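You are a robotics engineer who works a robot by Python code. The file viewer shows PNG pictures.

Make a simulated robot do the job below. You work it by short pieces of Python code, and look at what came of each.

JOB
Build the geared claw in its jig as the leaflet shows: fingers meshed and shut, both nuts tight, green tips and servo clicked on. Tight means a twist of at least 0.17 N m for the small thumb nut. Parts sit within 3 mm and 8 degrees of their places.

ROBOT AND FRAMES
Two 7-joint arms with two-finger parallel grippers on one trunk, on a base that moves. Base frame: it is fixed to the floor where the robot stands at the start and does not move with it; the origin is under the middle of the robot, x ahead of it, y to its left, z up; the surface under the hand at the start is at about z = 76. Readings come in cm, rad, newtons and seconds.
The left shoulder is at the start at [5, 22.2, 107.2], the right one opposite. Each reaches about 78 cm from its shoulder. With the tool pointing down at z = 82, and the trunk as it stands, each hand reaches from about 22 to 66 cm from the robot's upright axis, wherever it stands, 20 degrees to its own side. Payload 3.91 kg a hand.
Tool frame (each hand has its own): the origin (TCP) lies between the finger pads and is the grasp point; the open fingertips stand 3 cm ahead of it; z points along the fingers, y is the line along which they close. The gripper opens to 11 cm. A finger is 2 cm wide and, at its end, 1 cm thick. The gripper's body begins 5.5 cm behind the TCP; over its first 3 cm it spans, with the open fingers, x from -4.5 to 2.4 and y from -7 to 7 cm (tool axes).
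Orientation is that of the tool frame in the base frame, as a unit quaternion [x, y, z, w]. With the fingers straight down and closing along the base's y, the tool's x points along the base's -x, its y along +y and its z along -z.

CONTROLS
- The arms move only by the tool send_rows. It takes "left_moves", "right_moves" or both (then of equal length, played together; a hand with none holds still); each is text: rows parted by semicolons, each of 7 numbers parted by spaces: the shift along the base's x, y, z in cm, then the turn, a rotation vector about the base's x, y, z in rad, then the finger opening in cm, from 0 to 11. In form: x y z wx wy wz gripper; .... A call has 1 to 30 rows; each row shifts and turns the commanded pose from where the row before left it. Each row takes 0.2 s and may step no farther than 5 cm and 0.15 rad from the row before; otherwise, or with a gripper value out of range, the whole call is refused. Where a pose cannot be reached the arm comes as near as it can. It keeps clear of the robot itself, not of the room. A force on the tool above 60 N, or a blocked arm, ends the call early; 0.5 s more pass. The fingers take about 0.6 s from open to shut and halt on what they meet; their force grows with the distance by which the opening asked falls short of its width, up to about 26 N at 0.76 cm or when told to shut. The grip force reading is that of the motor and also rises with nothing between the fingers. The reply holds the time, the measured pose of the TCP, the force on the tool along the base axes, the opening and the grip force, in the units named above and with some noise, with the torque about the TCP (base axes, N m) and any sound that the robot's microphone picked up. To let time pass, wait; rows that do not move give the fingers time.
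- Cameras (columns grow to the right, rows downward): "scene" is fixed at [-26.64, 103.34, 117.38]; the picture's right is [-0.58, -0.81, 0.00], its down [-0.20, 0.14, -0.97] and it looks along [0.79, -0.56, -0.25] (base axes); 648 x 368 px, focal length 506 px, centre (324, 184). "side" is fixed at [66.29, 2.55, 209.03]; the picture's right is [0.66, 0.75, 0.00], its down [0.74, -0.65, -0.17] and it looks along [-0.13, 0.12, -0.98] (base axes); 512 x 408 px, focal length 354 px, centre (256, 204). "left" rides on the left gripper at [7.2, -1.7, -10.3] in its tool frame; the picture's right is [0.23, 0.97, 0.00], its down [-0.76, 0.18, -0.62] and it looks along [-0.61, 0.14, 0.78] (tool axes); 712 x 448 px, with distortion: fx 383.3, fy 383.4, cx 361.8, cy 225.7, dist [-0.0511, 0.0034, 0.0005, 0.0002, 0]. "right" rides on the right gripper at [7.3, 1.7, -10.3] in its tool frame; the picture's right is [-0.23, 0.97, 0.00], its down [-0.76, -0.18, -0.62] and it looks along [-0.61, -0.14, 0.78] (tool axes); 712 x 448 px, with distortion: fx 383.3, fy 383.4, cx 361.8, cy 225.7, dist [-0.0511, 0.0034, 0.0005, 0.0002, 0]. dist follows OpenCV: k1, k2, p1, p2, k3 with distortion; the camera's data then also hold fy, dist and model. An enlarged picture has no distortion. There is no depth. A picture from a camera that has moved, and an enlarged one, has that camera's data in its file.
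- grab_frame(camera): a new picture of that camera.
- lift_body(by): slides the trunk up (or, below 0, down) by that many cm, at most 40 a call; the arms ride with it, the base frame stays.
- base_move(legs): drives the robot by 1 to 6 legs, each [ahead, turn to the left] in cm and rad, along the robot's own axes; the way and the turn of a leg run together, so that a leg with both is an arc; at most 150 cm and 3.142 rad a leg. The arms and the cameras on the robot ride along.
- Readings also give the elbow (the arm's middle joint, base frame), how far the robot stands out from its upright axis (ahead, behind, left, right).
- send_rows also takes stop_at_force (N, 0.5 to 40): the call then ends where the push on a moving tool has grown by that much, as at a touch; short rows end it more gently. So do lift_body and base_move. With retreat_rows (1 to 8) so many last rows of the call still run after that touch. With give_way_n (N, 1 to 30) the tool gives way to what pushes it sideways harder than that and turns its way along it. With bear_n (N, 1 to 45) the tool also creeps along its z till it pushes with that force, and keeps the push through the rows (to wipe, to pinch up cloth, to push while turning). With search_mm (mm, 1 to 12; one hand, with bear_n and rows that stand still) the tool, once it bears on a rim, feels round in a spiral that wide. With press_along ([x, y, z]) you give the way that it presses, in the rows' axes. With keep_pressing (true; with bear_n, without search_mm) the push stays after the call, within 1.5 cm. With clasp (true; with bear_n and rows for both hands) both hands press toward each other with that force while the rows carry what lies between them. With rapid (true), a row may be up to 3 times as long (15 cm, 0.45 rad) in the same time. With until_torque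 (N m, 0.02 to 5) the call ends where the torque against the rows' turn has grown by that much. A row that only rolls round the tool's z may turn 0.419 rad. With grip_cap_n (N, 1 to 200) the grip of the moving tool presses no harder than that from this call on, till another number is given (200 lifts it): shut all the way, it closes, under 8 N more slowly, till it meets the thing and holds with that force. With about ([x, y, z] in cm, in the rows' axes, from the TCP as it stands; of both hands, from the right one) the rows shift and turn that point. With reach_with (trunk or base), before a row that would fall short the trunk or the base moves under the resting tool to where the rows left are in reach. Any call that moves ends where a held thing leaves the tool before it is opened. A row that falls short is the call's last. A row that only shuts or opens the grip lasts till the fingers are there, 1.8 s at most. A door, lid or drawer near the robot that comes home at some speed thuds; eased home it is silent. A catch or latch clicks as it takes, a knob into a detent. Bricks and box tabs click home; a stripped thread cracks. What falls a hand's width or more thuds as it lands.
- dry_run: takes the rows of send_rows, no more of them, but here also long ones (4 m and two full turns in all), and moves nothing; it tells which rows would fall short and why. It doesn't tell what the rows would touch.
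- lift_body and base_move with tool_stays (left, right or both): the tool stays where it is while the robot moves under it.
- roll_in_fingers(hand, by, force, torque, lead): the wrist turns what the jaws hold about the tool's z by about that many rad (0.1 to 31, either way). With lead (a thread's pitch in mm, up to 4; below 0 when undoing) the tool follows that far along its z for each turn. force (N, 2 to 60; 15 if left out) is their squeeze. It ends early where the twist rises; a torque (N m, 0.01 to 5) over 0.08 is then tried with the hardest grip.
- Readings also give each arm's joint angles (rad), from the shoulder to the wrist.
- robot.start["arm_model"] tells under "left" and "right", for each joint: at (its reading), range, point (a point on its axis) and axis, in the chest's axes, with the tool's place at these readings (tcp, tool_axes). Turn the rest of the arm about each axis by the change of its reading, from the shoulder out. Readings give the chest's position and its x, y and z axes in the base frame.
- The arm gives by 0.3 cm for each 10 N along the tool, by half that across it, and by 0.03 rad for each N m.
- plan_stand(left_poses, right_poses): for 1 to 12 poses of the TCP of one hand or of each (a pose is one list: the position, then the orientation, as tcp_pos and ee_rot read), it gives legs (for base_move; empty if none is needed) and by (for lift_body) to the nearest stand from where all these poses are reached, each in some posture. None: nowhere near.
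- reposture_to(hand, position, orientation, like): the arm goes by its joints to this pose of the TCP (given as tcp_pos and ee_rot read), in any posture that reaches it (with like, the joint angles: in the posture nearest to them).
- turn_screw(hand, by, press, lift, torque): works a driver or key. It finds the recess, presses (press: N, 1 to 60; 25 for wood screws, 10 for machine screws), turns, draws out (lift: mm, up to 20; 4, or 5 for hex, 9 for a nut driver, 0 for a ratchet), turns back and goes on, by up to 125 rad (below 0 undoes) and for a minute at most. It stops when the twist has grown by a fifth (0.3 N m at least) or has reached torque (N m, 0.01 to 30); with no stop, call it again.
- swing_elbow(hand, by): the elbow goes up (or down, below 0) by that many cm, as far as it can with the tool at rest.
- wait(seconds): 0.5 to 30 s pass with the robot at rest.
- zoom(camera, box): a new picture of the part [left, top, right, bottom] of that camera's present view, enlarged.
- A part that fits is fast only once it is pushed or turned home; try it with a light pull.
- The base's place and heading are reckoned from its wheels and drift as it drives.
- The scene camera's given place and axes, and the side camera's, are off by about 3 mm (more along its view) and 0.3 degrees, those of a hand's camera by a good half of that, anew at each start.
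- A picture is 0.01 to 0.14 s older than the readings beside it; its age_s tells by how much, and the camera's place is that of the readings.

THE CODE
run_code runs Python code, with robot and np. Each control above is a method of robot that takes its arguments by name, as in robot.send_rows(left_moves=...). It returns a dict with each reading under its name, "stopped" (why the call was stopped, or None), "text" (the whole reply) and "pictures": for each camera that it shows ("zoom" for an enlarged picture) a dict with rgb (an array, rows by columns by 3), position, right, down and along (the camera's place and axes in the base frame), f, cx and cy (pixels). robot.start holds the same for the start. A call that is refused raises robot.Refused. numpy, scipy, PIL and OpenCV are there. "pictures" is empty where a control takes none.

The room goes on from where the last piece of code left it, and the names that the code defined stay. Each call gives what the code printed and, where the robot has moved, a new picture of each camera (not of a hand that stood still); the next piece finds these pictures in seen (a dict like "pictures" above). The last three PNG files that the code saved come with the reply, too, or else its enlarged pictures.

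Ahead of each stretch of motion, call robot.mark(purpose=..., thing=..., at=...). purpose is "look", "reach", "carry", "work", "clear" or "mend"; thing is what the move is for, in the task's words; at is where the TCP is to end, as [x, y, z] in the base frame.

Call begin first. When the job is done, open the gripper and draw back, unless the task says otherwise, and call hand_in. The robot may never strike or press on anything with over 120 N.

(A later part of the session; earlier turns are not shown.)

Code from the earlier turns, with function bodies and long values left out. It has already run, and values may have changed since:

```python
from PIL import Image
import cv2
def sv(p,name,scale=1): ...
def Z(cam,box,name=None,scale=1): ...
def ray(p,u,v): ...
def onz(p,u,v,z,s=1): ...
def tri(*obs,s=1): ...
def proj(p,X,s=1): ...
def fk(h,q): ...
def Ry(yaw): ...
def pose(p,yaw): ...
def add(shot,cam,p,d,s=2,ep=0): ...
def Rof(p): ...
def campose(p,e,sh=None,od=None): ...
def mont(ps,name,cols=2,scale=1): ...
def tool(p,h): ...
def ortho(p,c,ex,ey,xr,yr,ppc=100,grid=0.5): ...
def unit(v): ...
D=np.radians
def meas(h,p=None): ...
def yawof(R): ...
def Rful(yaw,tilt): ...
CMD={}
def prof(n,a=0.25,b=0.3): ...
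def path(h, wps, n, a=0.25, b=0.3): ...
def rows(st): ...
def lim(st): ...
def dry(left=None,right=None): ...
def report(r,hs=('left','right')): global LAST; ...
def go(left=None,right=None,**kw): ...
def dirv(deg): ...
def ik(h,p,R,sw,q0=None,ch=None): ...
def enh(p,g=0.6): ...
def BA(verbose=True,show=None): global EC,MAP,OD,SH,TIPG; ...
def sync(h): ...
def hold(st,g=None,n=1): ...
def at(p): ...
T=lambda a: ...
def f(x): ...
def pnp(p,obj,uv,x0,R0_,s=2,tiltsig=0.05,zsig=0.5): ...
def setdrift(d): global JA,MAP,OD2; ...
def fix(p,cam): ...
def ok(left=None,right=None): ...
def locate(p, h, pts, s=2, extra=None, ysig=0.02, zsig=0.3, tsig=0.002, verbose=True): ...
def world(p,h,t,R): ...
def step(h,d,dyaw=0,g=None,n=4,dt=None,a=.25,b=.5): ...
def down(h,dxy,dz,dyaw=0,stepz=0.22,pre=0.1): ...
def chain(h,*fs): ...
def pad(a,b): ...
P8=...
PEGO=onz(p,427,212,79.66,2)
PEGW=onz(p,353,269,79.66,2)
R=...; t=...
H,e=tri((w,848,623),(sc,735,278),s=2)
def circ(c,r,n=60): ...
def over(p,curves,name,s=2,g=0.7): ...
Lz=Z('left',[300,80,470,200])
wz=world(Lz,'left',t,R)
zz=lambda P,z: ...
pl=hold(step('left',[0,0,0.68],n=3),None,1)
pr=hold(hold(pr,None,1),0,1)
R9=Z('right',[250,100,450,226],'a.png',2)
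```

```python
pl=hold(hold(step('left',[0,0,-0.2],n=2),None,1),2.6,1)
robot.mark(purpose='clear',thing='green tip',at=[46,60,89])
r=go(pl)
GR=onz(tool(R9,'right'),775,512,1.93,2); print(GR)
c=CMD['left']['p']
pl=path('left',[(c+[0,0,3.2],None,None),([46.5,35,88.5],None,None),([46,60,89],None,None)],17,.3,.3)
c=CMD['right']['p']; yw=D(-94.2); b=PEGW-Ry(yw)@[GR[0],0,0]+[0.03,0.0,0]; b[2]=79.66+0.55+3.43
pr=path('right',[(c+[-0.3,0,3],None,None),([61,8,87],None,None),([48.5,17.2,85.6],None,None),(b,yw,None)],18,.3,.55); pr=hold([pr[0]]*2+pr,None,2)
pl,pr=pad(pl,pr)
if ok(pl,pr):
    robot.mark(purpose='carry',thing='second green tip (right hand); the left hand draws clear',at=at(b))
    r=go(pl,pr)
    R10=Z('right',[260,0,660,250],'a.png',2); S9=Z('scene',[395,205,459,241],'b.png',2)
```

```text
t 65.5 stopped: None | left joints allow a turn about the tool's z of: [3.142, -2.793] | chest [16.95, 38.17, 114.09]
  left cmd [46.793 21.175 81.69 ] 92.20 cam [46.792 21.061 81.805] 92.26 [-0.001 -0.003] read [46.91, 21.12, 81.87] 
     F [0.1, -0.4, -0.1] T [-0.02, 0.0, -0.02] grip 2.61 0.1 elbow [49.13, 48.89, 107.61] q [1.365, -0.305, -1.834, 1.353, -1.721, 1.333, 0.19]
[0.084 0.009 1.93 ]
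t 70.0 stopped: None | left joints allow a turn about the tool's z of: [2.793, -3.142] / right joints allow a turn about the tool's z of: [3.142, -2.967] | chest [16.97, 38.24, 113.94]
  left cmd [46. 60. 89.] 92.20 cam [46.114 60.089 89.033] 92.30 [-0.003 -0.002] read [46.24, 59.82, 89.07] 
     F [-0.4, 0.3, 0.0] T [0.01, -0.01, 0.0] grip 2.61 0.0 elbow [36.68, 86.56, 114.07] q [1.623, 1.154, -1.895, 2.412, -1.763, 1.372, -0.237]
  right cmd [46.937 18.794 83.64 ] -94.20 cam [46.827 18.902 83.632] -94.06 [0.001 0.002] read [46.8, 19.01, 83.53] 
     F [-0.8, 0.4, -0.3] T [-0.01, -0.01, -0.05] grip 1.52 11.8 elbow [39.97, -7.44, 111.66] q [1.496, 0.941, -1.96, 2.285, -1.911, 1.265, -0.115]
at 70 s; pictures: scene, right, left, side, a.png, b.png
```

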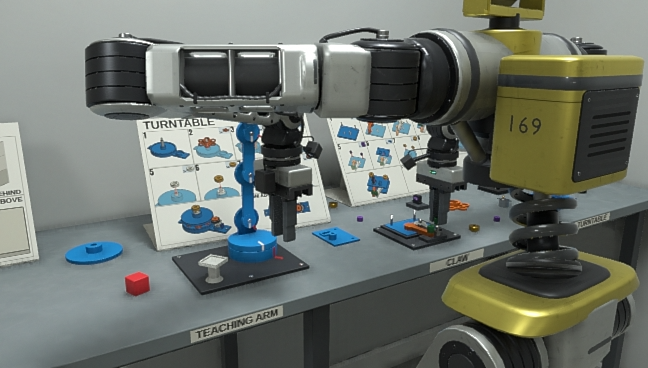

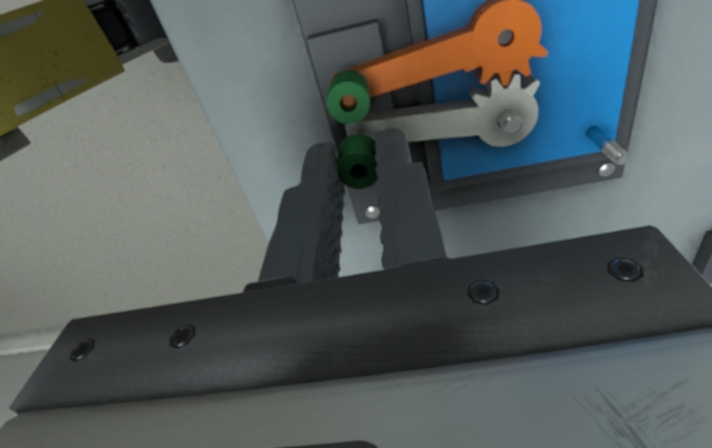

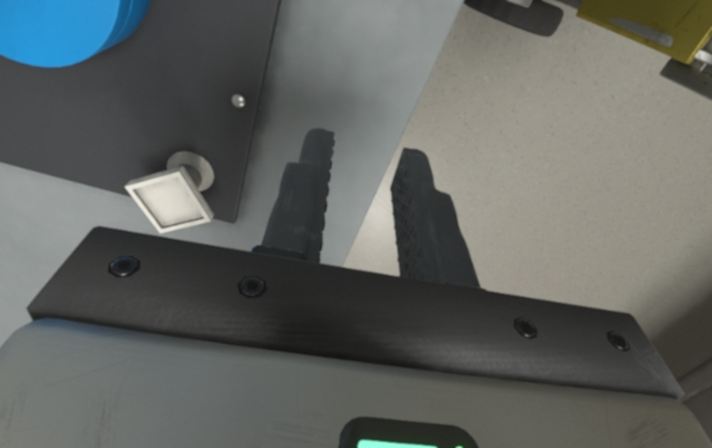

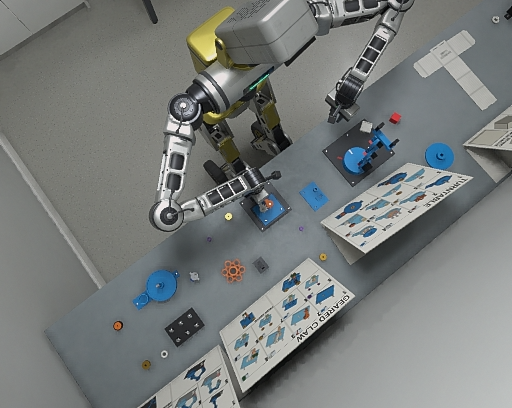

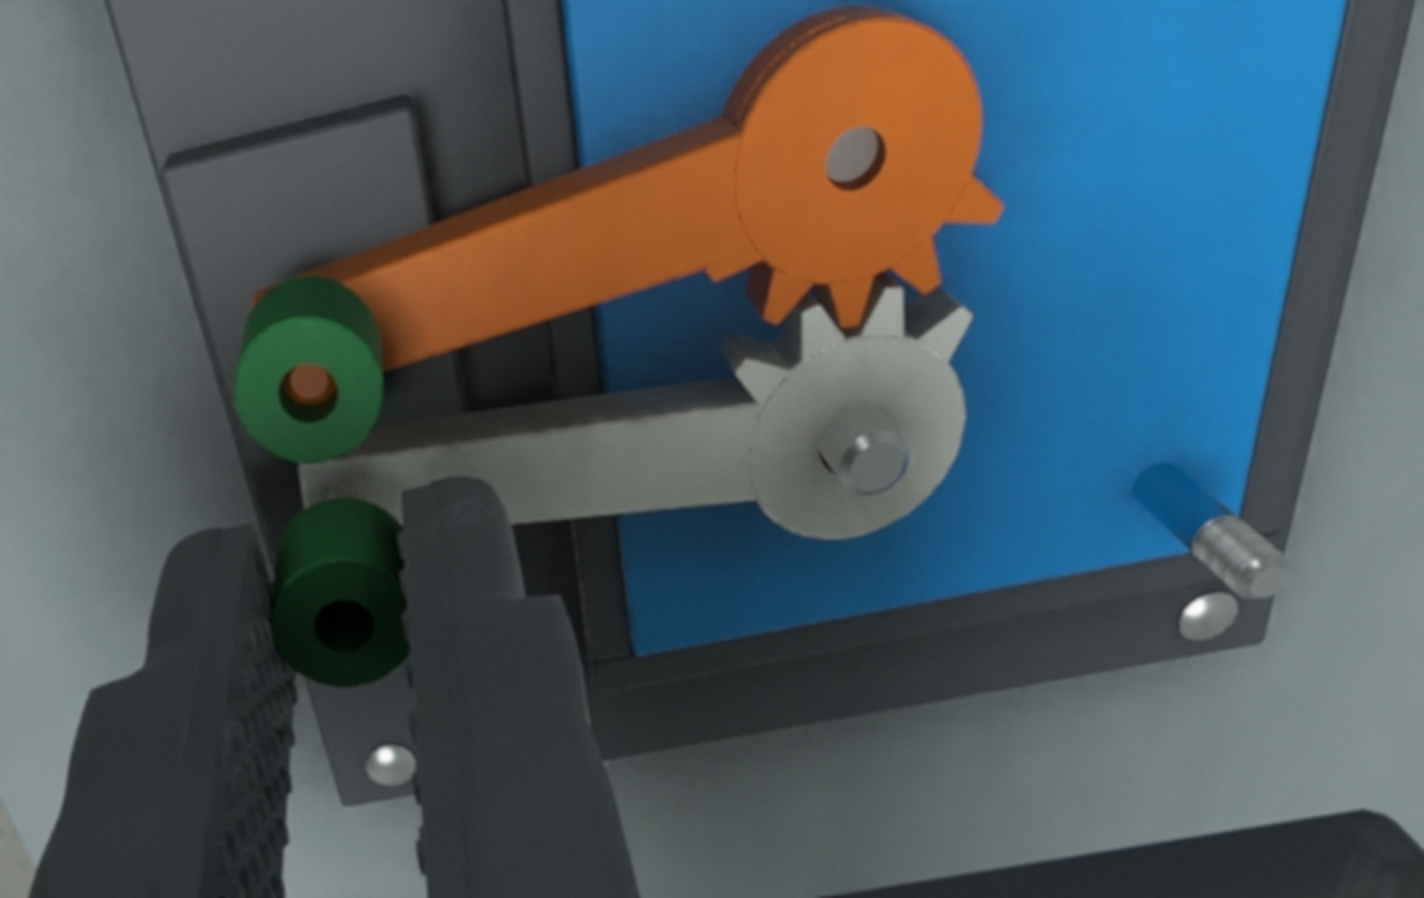

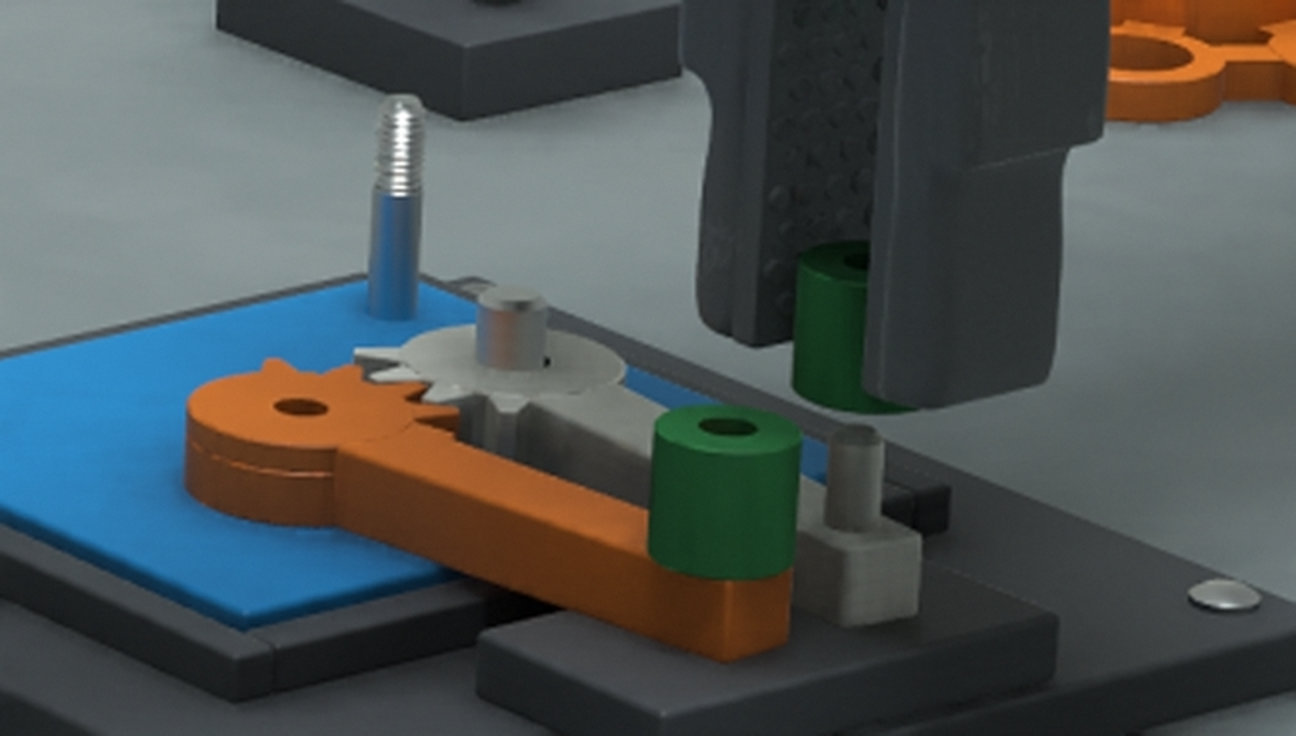

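```python
t,R,x=locate(R10,'right',dict(pinL=(877,463),oh=(856,158),stR=(1268,580),pnr=(636,657),dfl=(409,108),dnl=(165,171),jnr=(343,806)))
w=world(R10,'right',t,R); sc=fix(S9,'scene')
H,e=tri((w,345,624),(sc,871,261),s=2); PW_=PEGW+[0.02,0.01,0]; print(H,e,'in tool',R.T@(H-t),'to peg',PW_-H-1.5*R[:,2])
G1,e=tri((w,308,392),(sc,728,427),s=2); print('tip1',G1,e)
print('bar end corner',onz(w,298,466,78.57,2),onz(fix(P8,'side'),359,241,78.57,2))
Rz=Z('right',[275,80,445,200]); wz=world(Rz,'right',t,R)
over(wz,[(circ(zz(PW_,78.57),0.3,30),(255,255,0)),(circ(H,0.8),(255,0,255)),(circ(H+1.5*R[:,2],0.8),(255,0,255))],'a.png')
```

```text
locate: off [-0.049 -0.07   0.035] [ 0.224 -0.18  -0.119] res [ 1.1  2.3 -0.1  3.3 -0.8  0.3  2.4 -2.9 -1.8 -1.8 -2.  -1.2  2.5 -0.9  0.1  2.  -1.6 -0.1]
[46.812 18.925 81.67 ] [0.013690010614899079, 0.013690010614887473] in tool [0.082 0.021 1.998] to peg [ 0.116 -0.047 -0.51 ]
tip1 [47.001 20.905 80.074] [1.6679995587174826e-05, 1.6679995583558374e-05]
bar end corner [46.374 19.543 78.57 ] [46.387 19.515 78.57 ]
at 70 s; pictures: a.png
```

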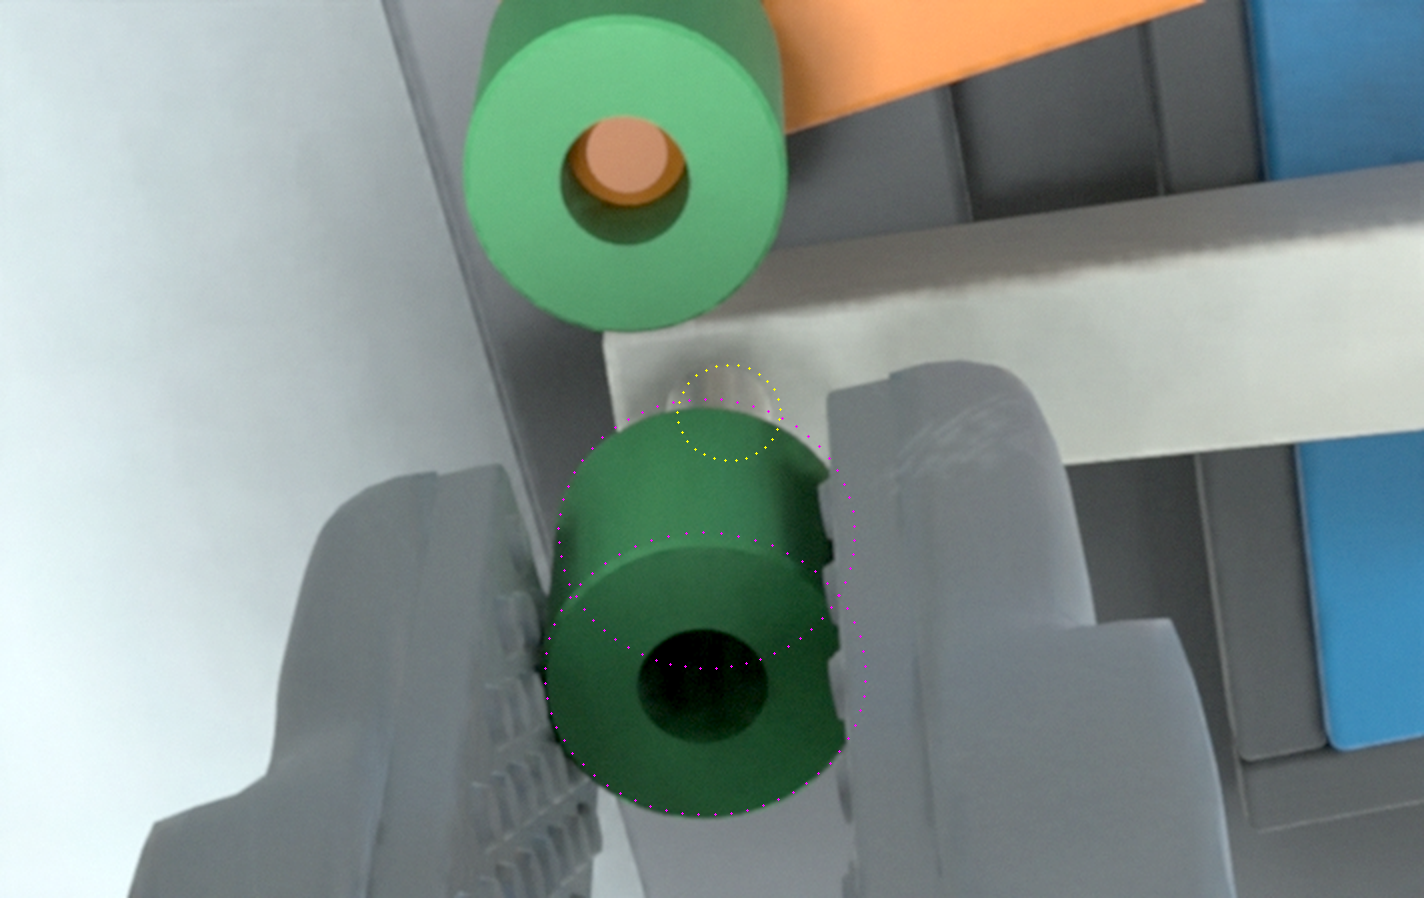

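```python
pr=down('right',[0.04,0.0],2.15,pre=0.15)
robot.mark(purpose='work',thing='second green tip',at=at(pr[-1]['p']+[0,0,.5]))
r=go(None,pr,stop_at_force=14)
R10=Z('right',[260,0,660,250],'a.png',2); S9=Z('scene',[395,205,459,241],'b.png',2)
```

```text
t 72.7 stopped: None | right joints allow a turn about the tool's z of: [3.142, -2.967] / heard: snap | chest [16.92, 38.26, 113.95]
  right cmd [46.977 18.794 81.49 ] -94.20 cam [46.989 19.048 81.92 ] -93.95 [0.003 0.   ] read [46.9, 19.2, 81.76] 
     F [-1.8, -0.8, 9.8] T [-0.03, 0.06, 0.0] grip 1.56 12.3 elbow [40.19, -6.87, 110.83] q [1.449, 0.922, -1.976, 2.25, -1.962, 1.237, -0.112]
at 73 s; pictures: scene, right, side, a.png, b.png
```

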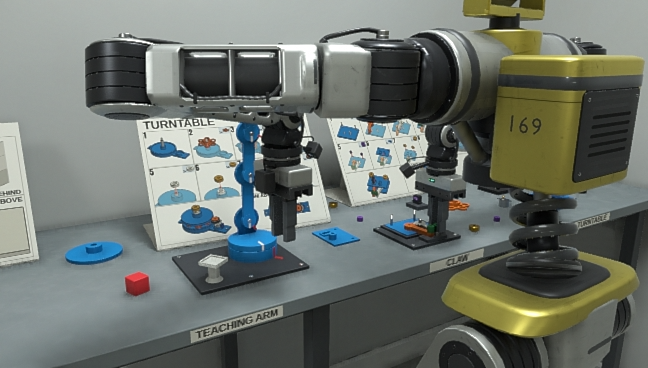

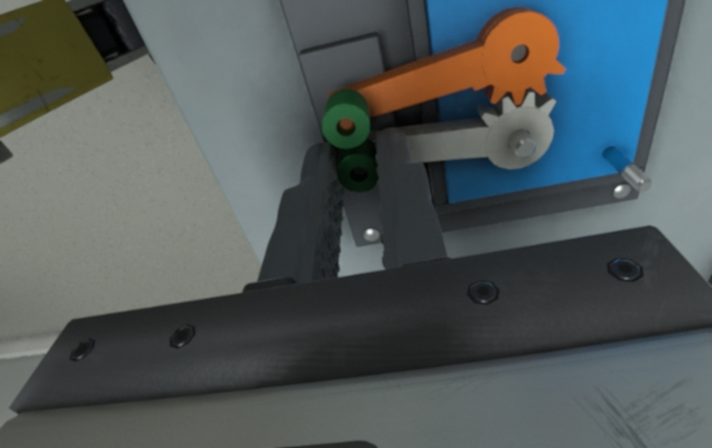

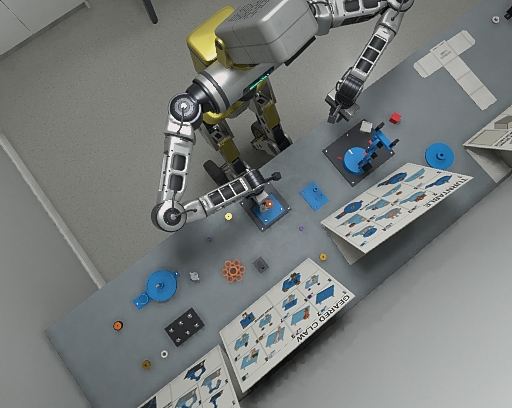

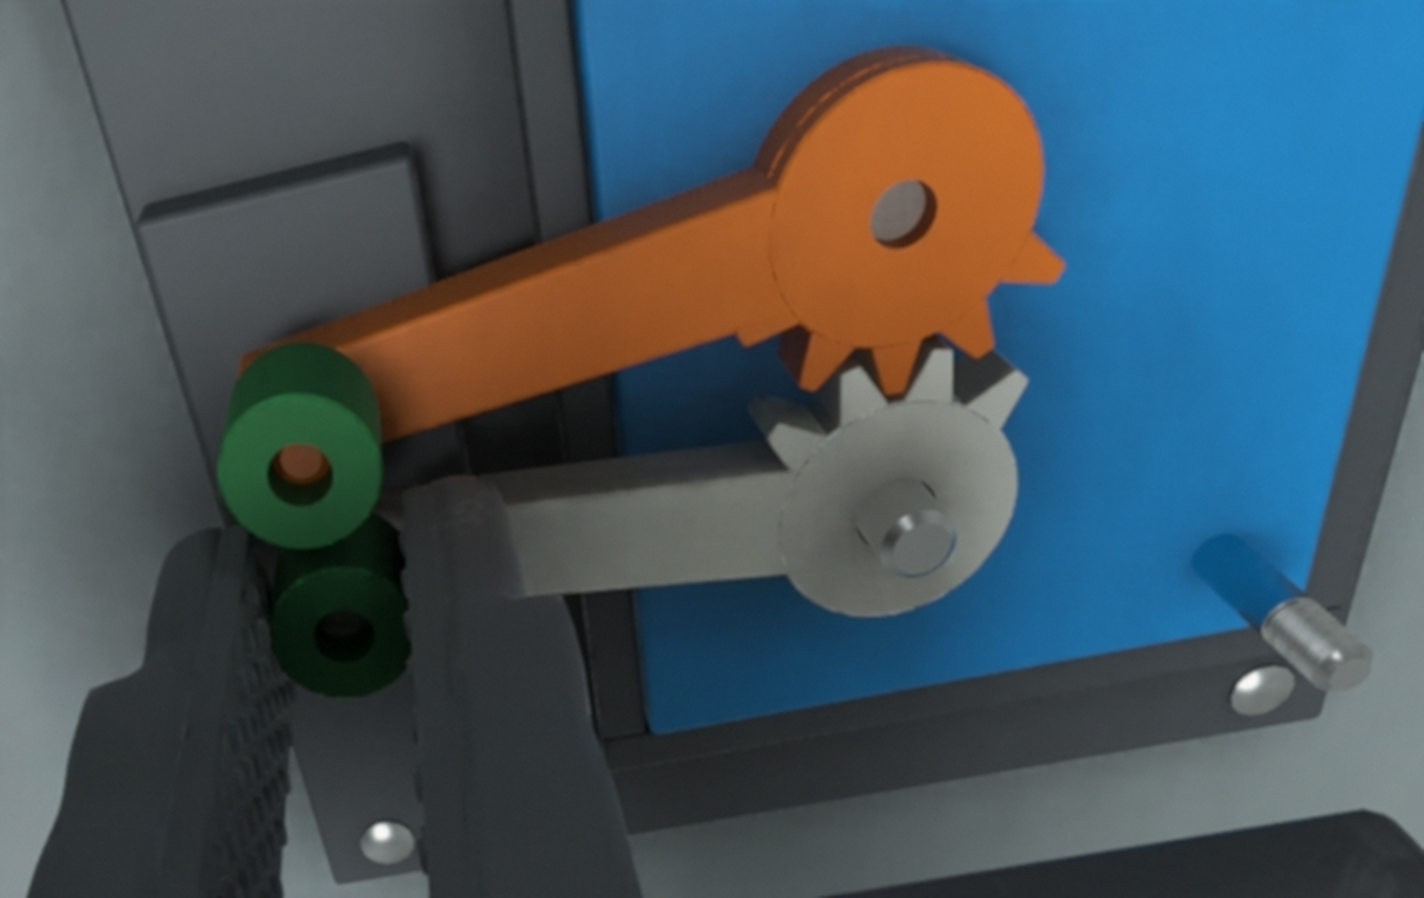

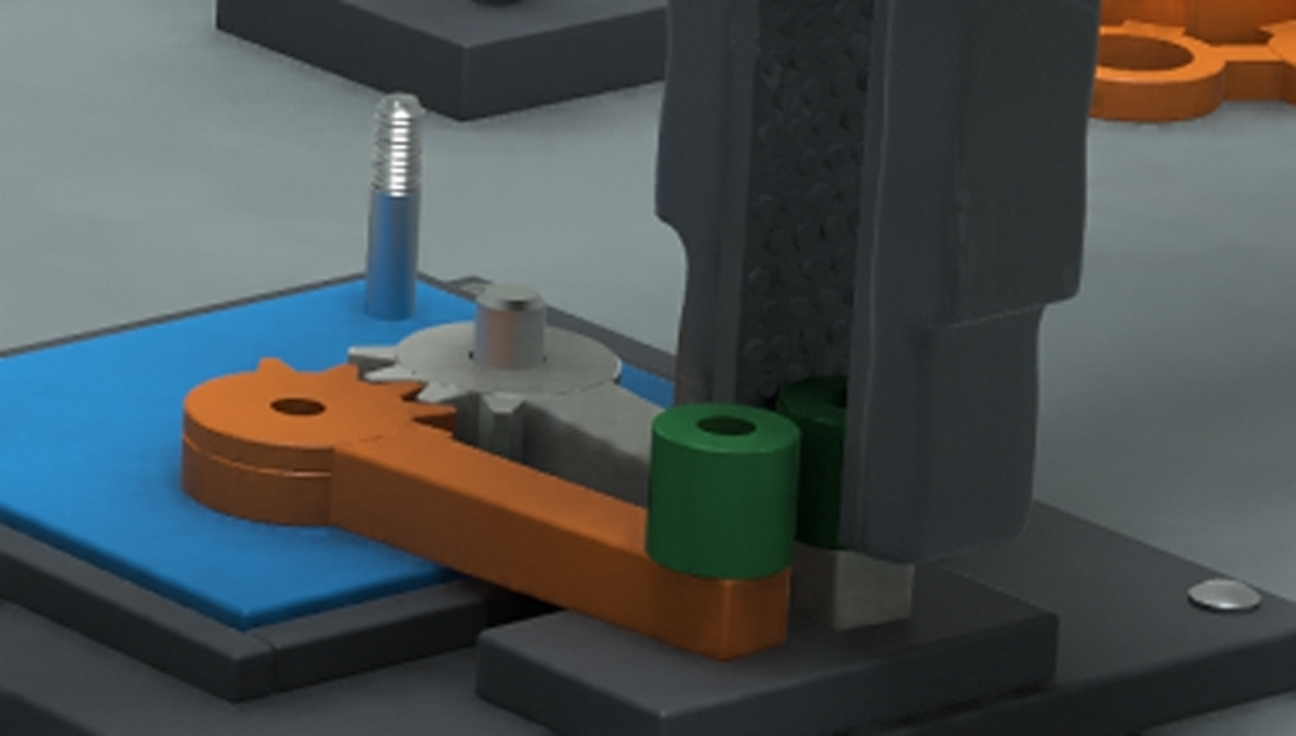

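```python
c=CMD['right']['p']
pr=hold(path('right',[(c+[0,0.05,0.52],None,None),(c+[0.03,0.34,0.58],D(-96.8),None)],5),None,2)
robot.mark(purpose='work',thing='second green tip and the claw fingers',at=at(pr[-1]['p']))
r=go(None,pr)
R10=Z('right',[260,0,660,250],'a.png',2); S9=Z('scene',[395,205,459,241],'b.png',2)
```

```text
t 74.2 stopped: None | right joints allow a turn about the tool's z of: [3.142, -3.142] | chest [16.98, 38.24, 113.94]
  right cmd [47.007 19.134 82.07 ] -96.80 cam [46.873 19.155 81.979] -96.92 [0.002 0.001] read [46.98, 19.22, 81.94] 
     F [0.3, 0.1, -0.9] T [0.0, -0.01, 0.01] grip 1.51 12.2 elbow [40.11, -7.26, 110.69] q [1.445, 0.92, -1.963, 2.251, -1.958, 1.244, -0.059]
at 74 s; pictures: scene, side, a.png, b.png
```

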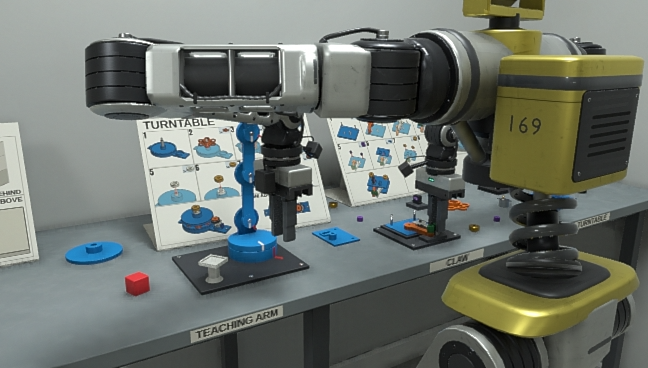

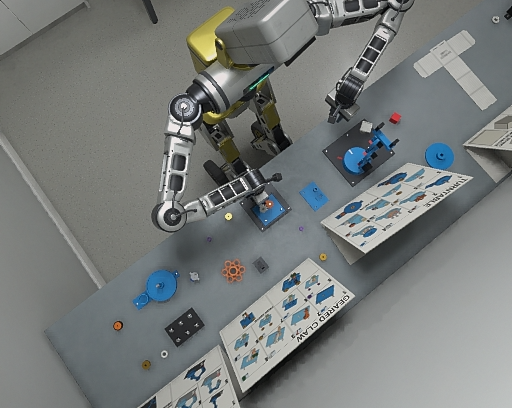

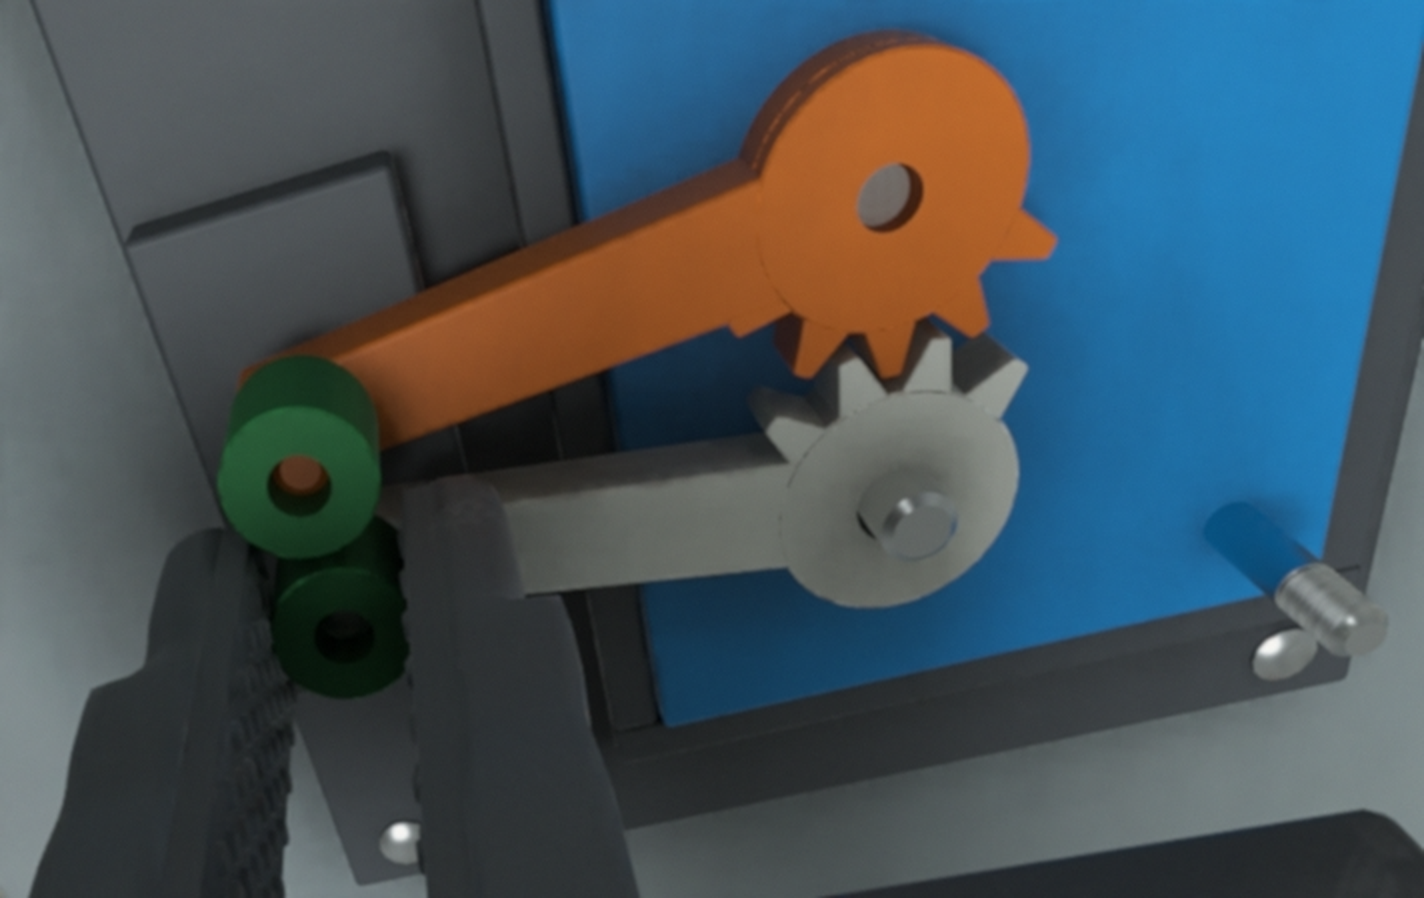

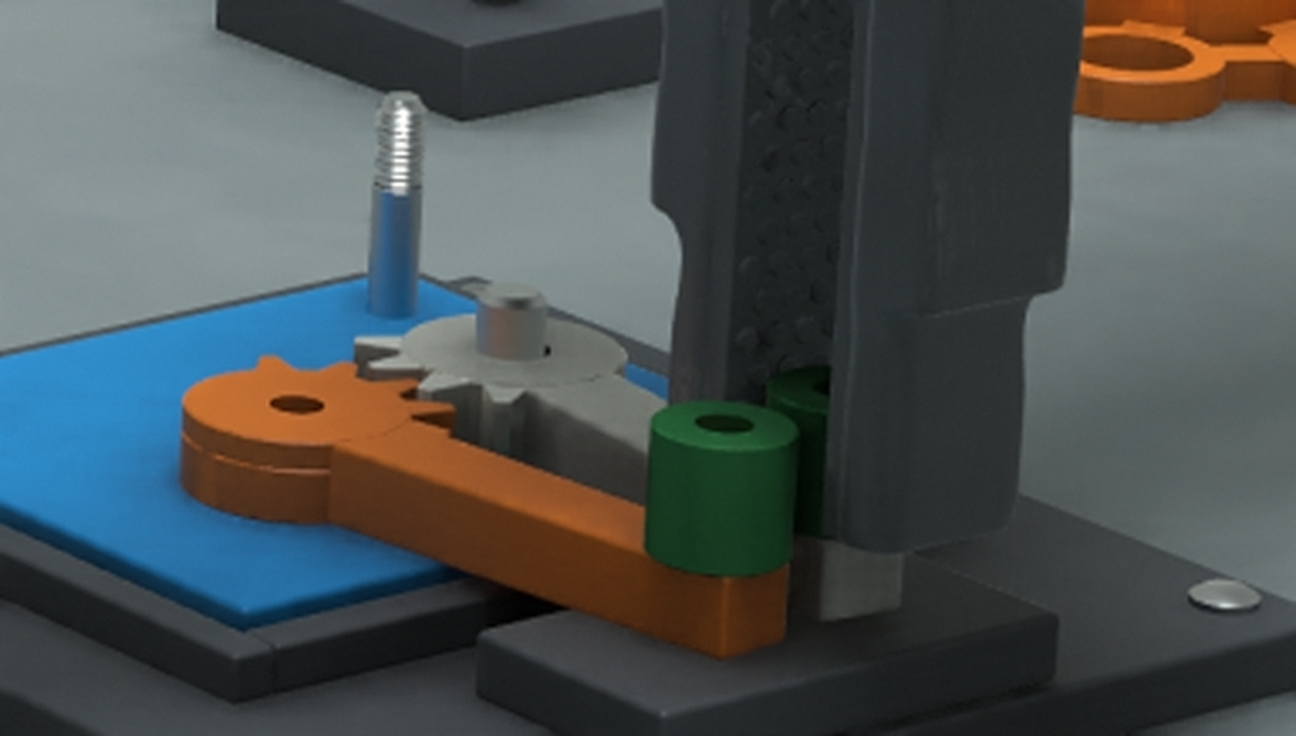

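```python
t,R,x=locate(R10,'right',dict(pinL=(925,529),stR=(1368,636),pnr=(665,726),dfl=(388,164),dnl=(128,246),jnr=(360,885)))
w=world(R10,'right',t,R); sc=fix(S9,'scene')
H,e=tri((w,345,636),(sc,841,386),s=2); G1,e1=tri((w,299,486),(sc,725,424),s=2); print(H,e,G1,e1,np.hypot(*(H-G1)[:2]))
def jig(P):
    c=(MAP['stL']+MAP['stR'])/2; ey=unit((MAP['stL']-MAP['stR'])*[1,1,0]); ex=np.cross(ey,[0,0,1]); d=np.array(P)-c
    return np.array([d@ex+4.2,d@ey,P[2]])
print(jig(H),jig(G1),jig(MAP['pinL']),jig(MAP['oh']))
```

```text
locate: off [ 0.025 -0.075 -0.104] [ 0.062 -0.129 -0.04 ] res [-0.5  0.5 -1.   1.6  2.4 -1.7 -0.2 -0.3 -1.5 -0.7  1.9  0.4 -0.3  0.5 -1.1 -0. ]
[46.936 19.183 80.216] [0.014631147001945677, 0.014631147001939992] [47.077 20.878 80.08 ] [0.005292507758389856, 0.005292507758378014] 1.7001188436230366
[-6.196 -0.683 80.216] [-6.178  1.017 80.08 ] [ 0.015 -1.584 79.385] [-0.019  1.625 78.58 ]
at 74 s; pictures: none, as the robot has not moved
```

```python
pr=hold(hold(step('right',[0,0.03,-0.1],n=1),None,1),2.6,1)
robot.mark(purpose='clear',thing='second green tip',at=at(pr[-1]['p']))
r=go(None,pr)
c=CMD['right']['p']; g=MAP['pur2'].copy(); g[2]=81.5
pr=hold(path('right',[(c+[0,0,2.8],None,None),([47.4,6,85.5],None,None),(g,D(-100),2.8)],14,.3,.45),None,1)
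if ok(None,pr):
    robot.mark(purpose='reach',thing='purple spacer',at=at(g))
    r=go(None,pr)
    R8=Z('right',[250,70,450,196],'a.png',2); P8=Z('side',[235,180,291,225],'b.png',2)
```

```text
t 75.1 stopped: None | right joints allow a turn about the tool's z of: [3.142, -3.142] | chest [16.97, 38.24, 113.94]
  right cmd [47.007 19.164 81.97 ] -96.80 cam [46.91  19.208 81.883] -96.98 [0.001 0.001] read [46.99, 19.46, 81.87] 
     F [0.5, 0.2, 0.5] T [0.0, -0.02, -0.02] grip 2.62 0.1 elbow [40.1, -7.26, 110.57] q [1.442, 0.918, -1.965, 2.251, -1.962, 1.243, -0.056]
t 78.2 stopped: None | right joints allow a turn about the tool's z of: [3.84, -1.92] | chest [16.97, 38.24, 113.9]
  right cmd [47.756 -4.61  81.5  ] -100.00 cam [47.796 -4.583 81.617] -99.99 [ 0.002 -0.002] read [47.71, -4.52, 81.45] 
     F [0.0, 1.0, 0.1] T [0.04, 0.0, 0.01] grip 2.62 0.0 elbow [23.52, -13.73, 112.81] q [1.478, 1.543, -1.951, 1.963, -1.77, 1.138, -0.951]
at 78 s; pictures: scene, right, side, a.png, b.png
```

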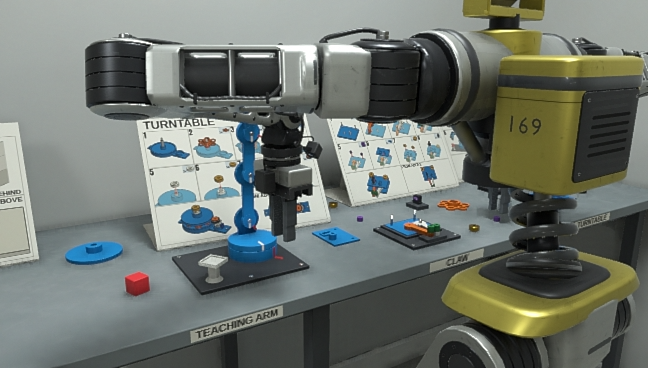

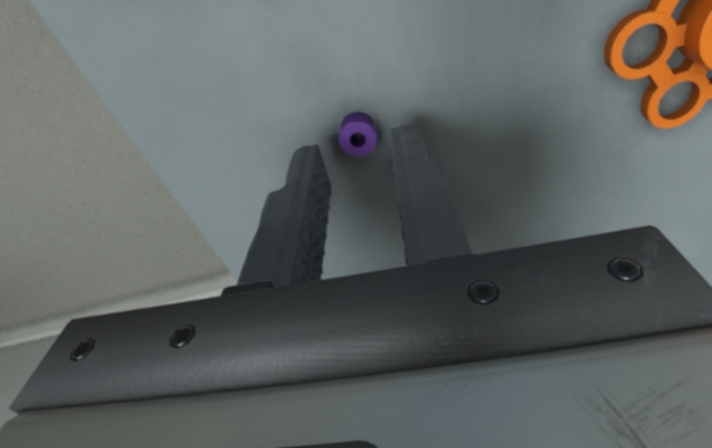

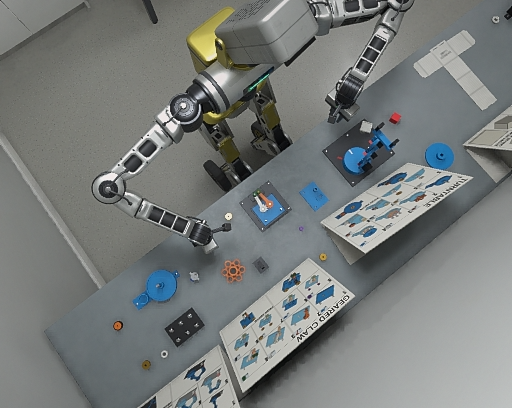

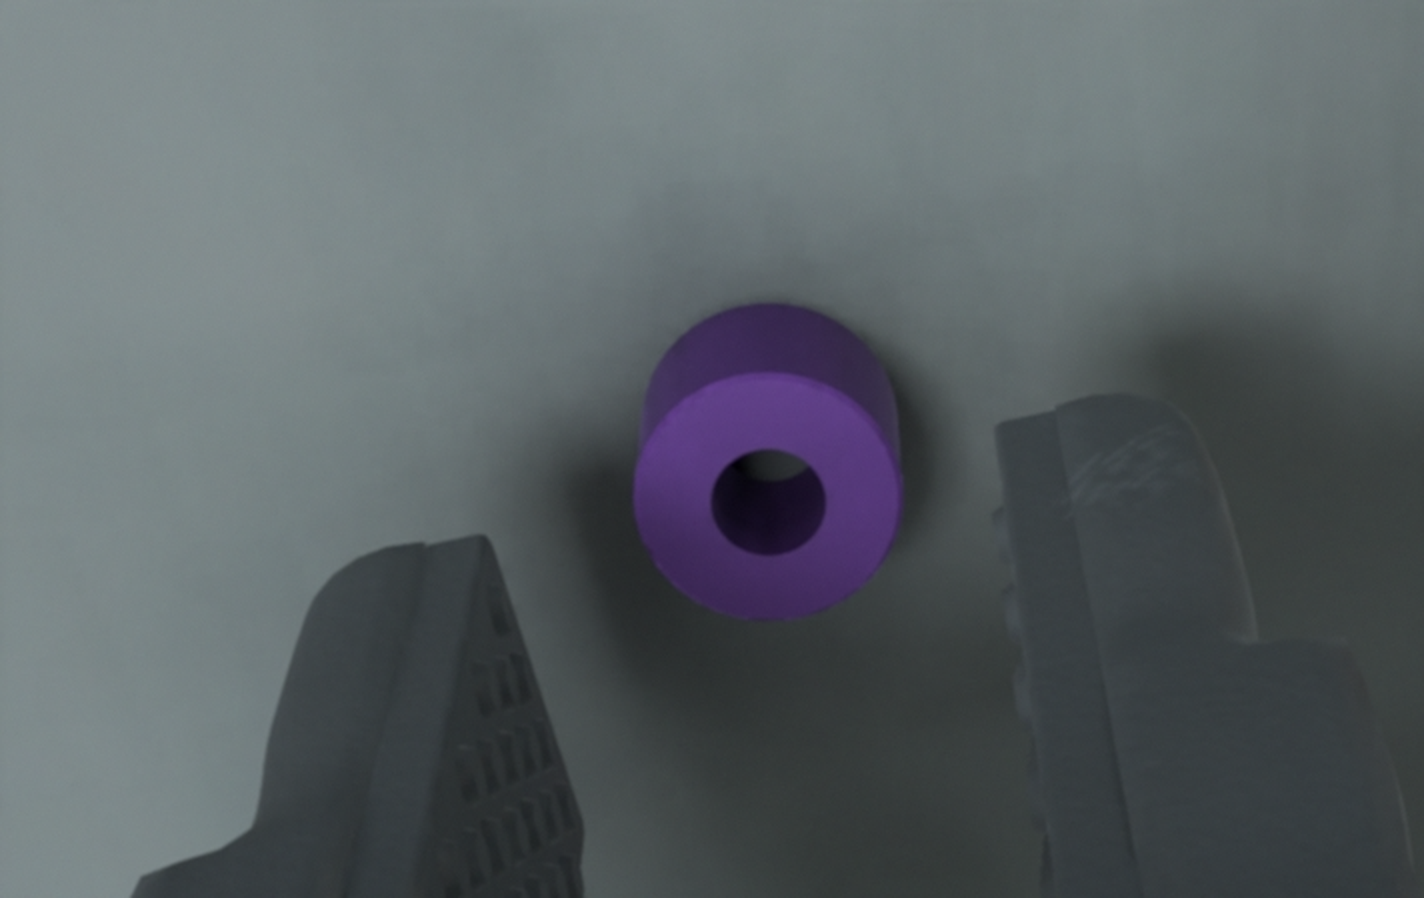

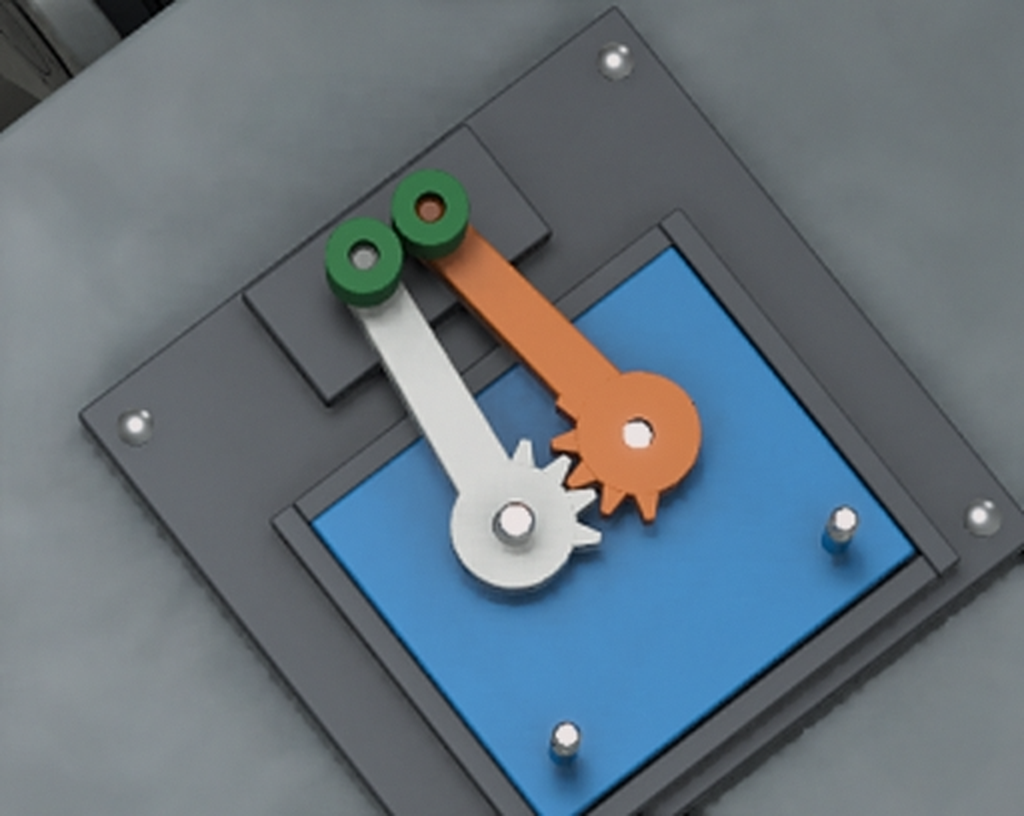

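```python
p=fix(P8,'side'); print('tips',jig(onz(p,430,207,80.08,2)),jig(onz(p,364,256,80.08,2)))
g=onz(fix(R8,'right'),769,502,77.1,2); print(g)
pr=hold(hold(path('right',[([g[0]-0.02,g[1]-0.01,79.3],None,2.3)],5),None,1),0,1)
robot.mark(purpose='reach',thing='purple spacer',at=at(pr[-1]['p']))
r=go(None,pr,grip_cap_n=10)
c=CMD['right']['p']; b=MAP['stR']+[0.03,-0.03,0]; b[2]=80.3+0.45+3.3
pr=hold(path('right',[(c+[0.2,0.4,3],None,None),([55.6,12.5,85.6],None,None),(b,D(-94.2),None)],15,.3,.55),None,2)
if ok(None,pr) and 1.4<r['right_grip_width']<1.7:
    robot.mark(purpose='carry',thing='purple spacer',at=at(b))
    r=go(None,pr)
    R10=Z('right',[120,0,520,250],'a.png',2); S9=Z('scene',[385,195,449,231],'b.png',2)
```

```text
tips [-6.181  1.011 80.08 ] [-6.204 -0.694 80.08 ]
[47.787 -4.474 77.1  ]
t 80.3 stopped: None | right joints allow a turn about the tool's z of: [3.84, -2.094] | chest [16.97, 38.24, 113.9]
  right cmd [47.767 -4.484 79.3  ] -100.00 cam [47.597 -4.411 79.251] -99.96 [0.006 0.004] read [47.59, -4.25, 79.14] 
     F [-0.1, -0.5, -0.5] T [0.0, 0.02, 0.02] grip 1.52 9.6 elbow [24.4, -13.47, 112.7] q [1.424, 1.508, -1.979, 1.93, -1.796, 1.052, -0.932]
t 83.8 stopped: None | right joints allow a turn about the tool's z of: [3.491, -2.443] | chest [16.88, 38.25, 113.99]
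  right cmd [57.125 15.487 84.05 ] -94.20 cam [56.993 15.522 84.119] -94.56 [0.003 0.006] read [57.04, 15.67, 84.0] 
     F [0.5, 0.8, -1.8] T [0.01, 0.01, -0.02] grip 1.5 9.4 elbow [41.16, -6.93, 113.03] q [1.546, 0.89, -1.918, 1.906, -1.71, 1.227, -0.469]
at 84 s; pictures: scene, right, side, a.png, b.png
```

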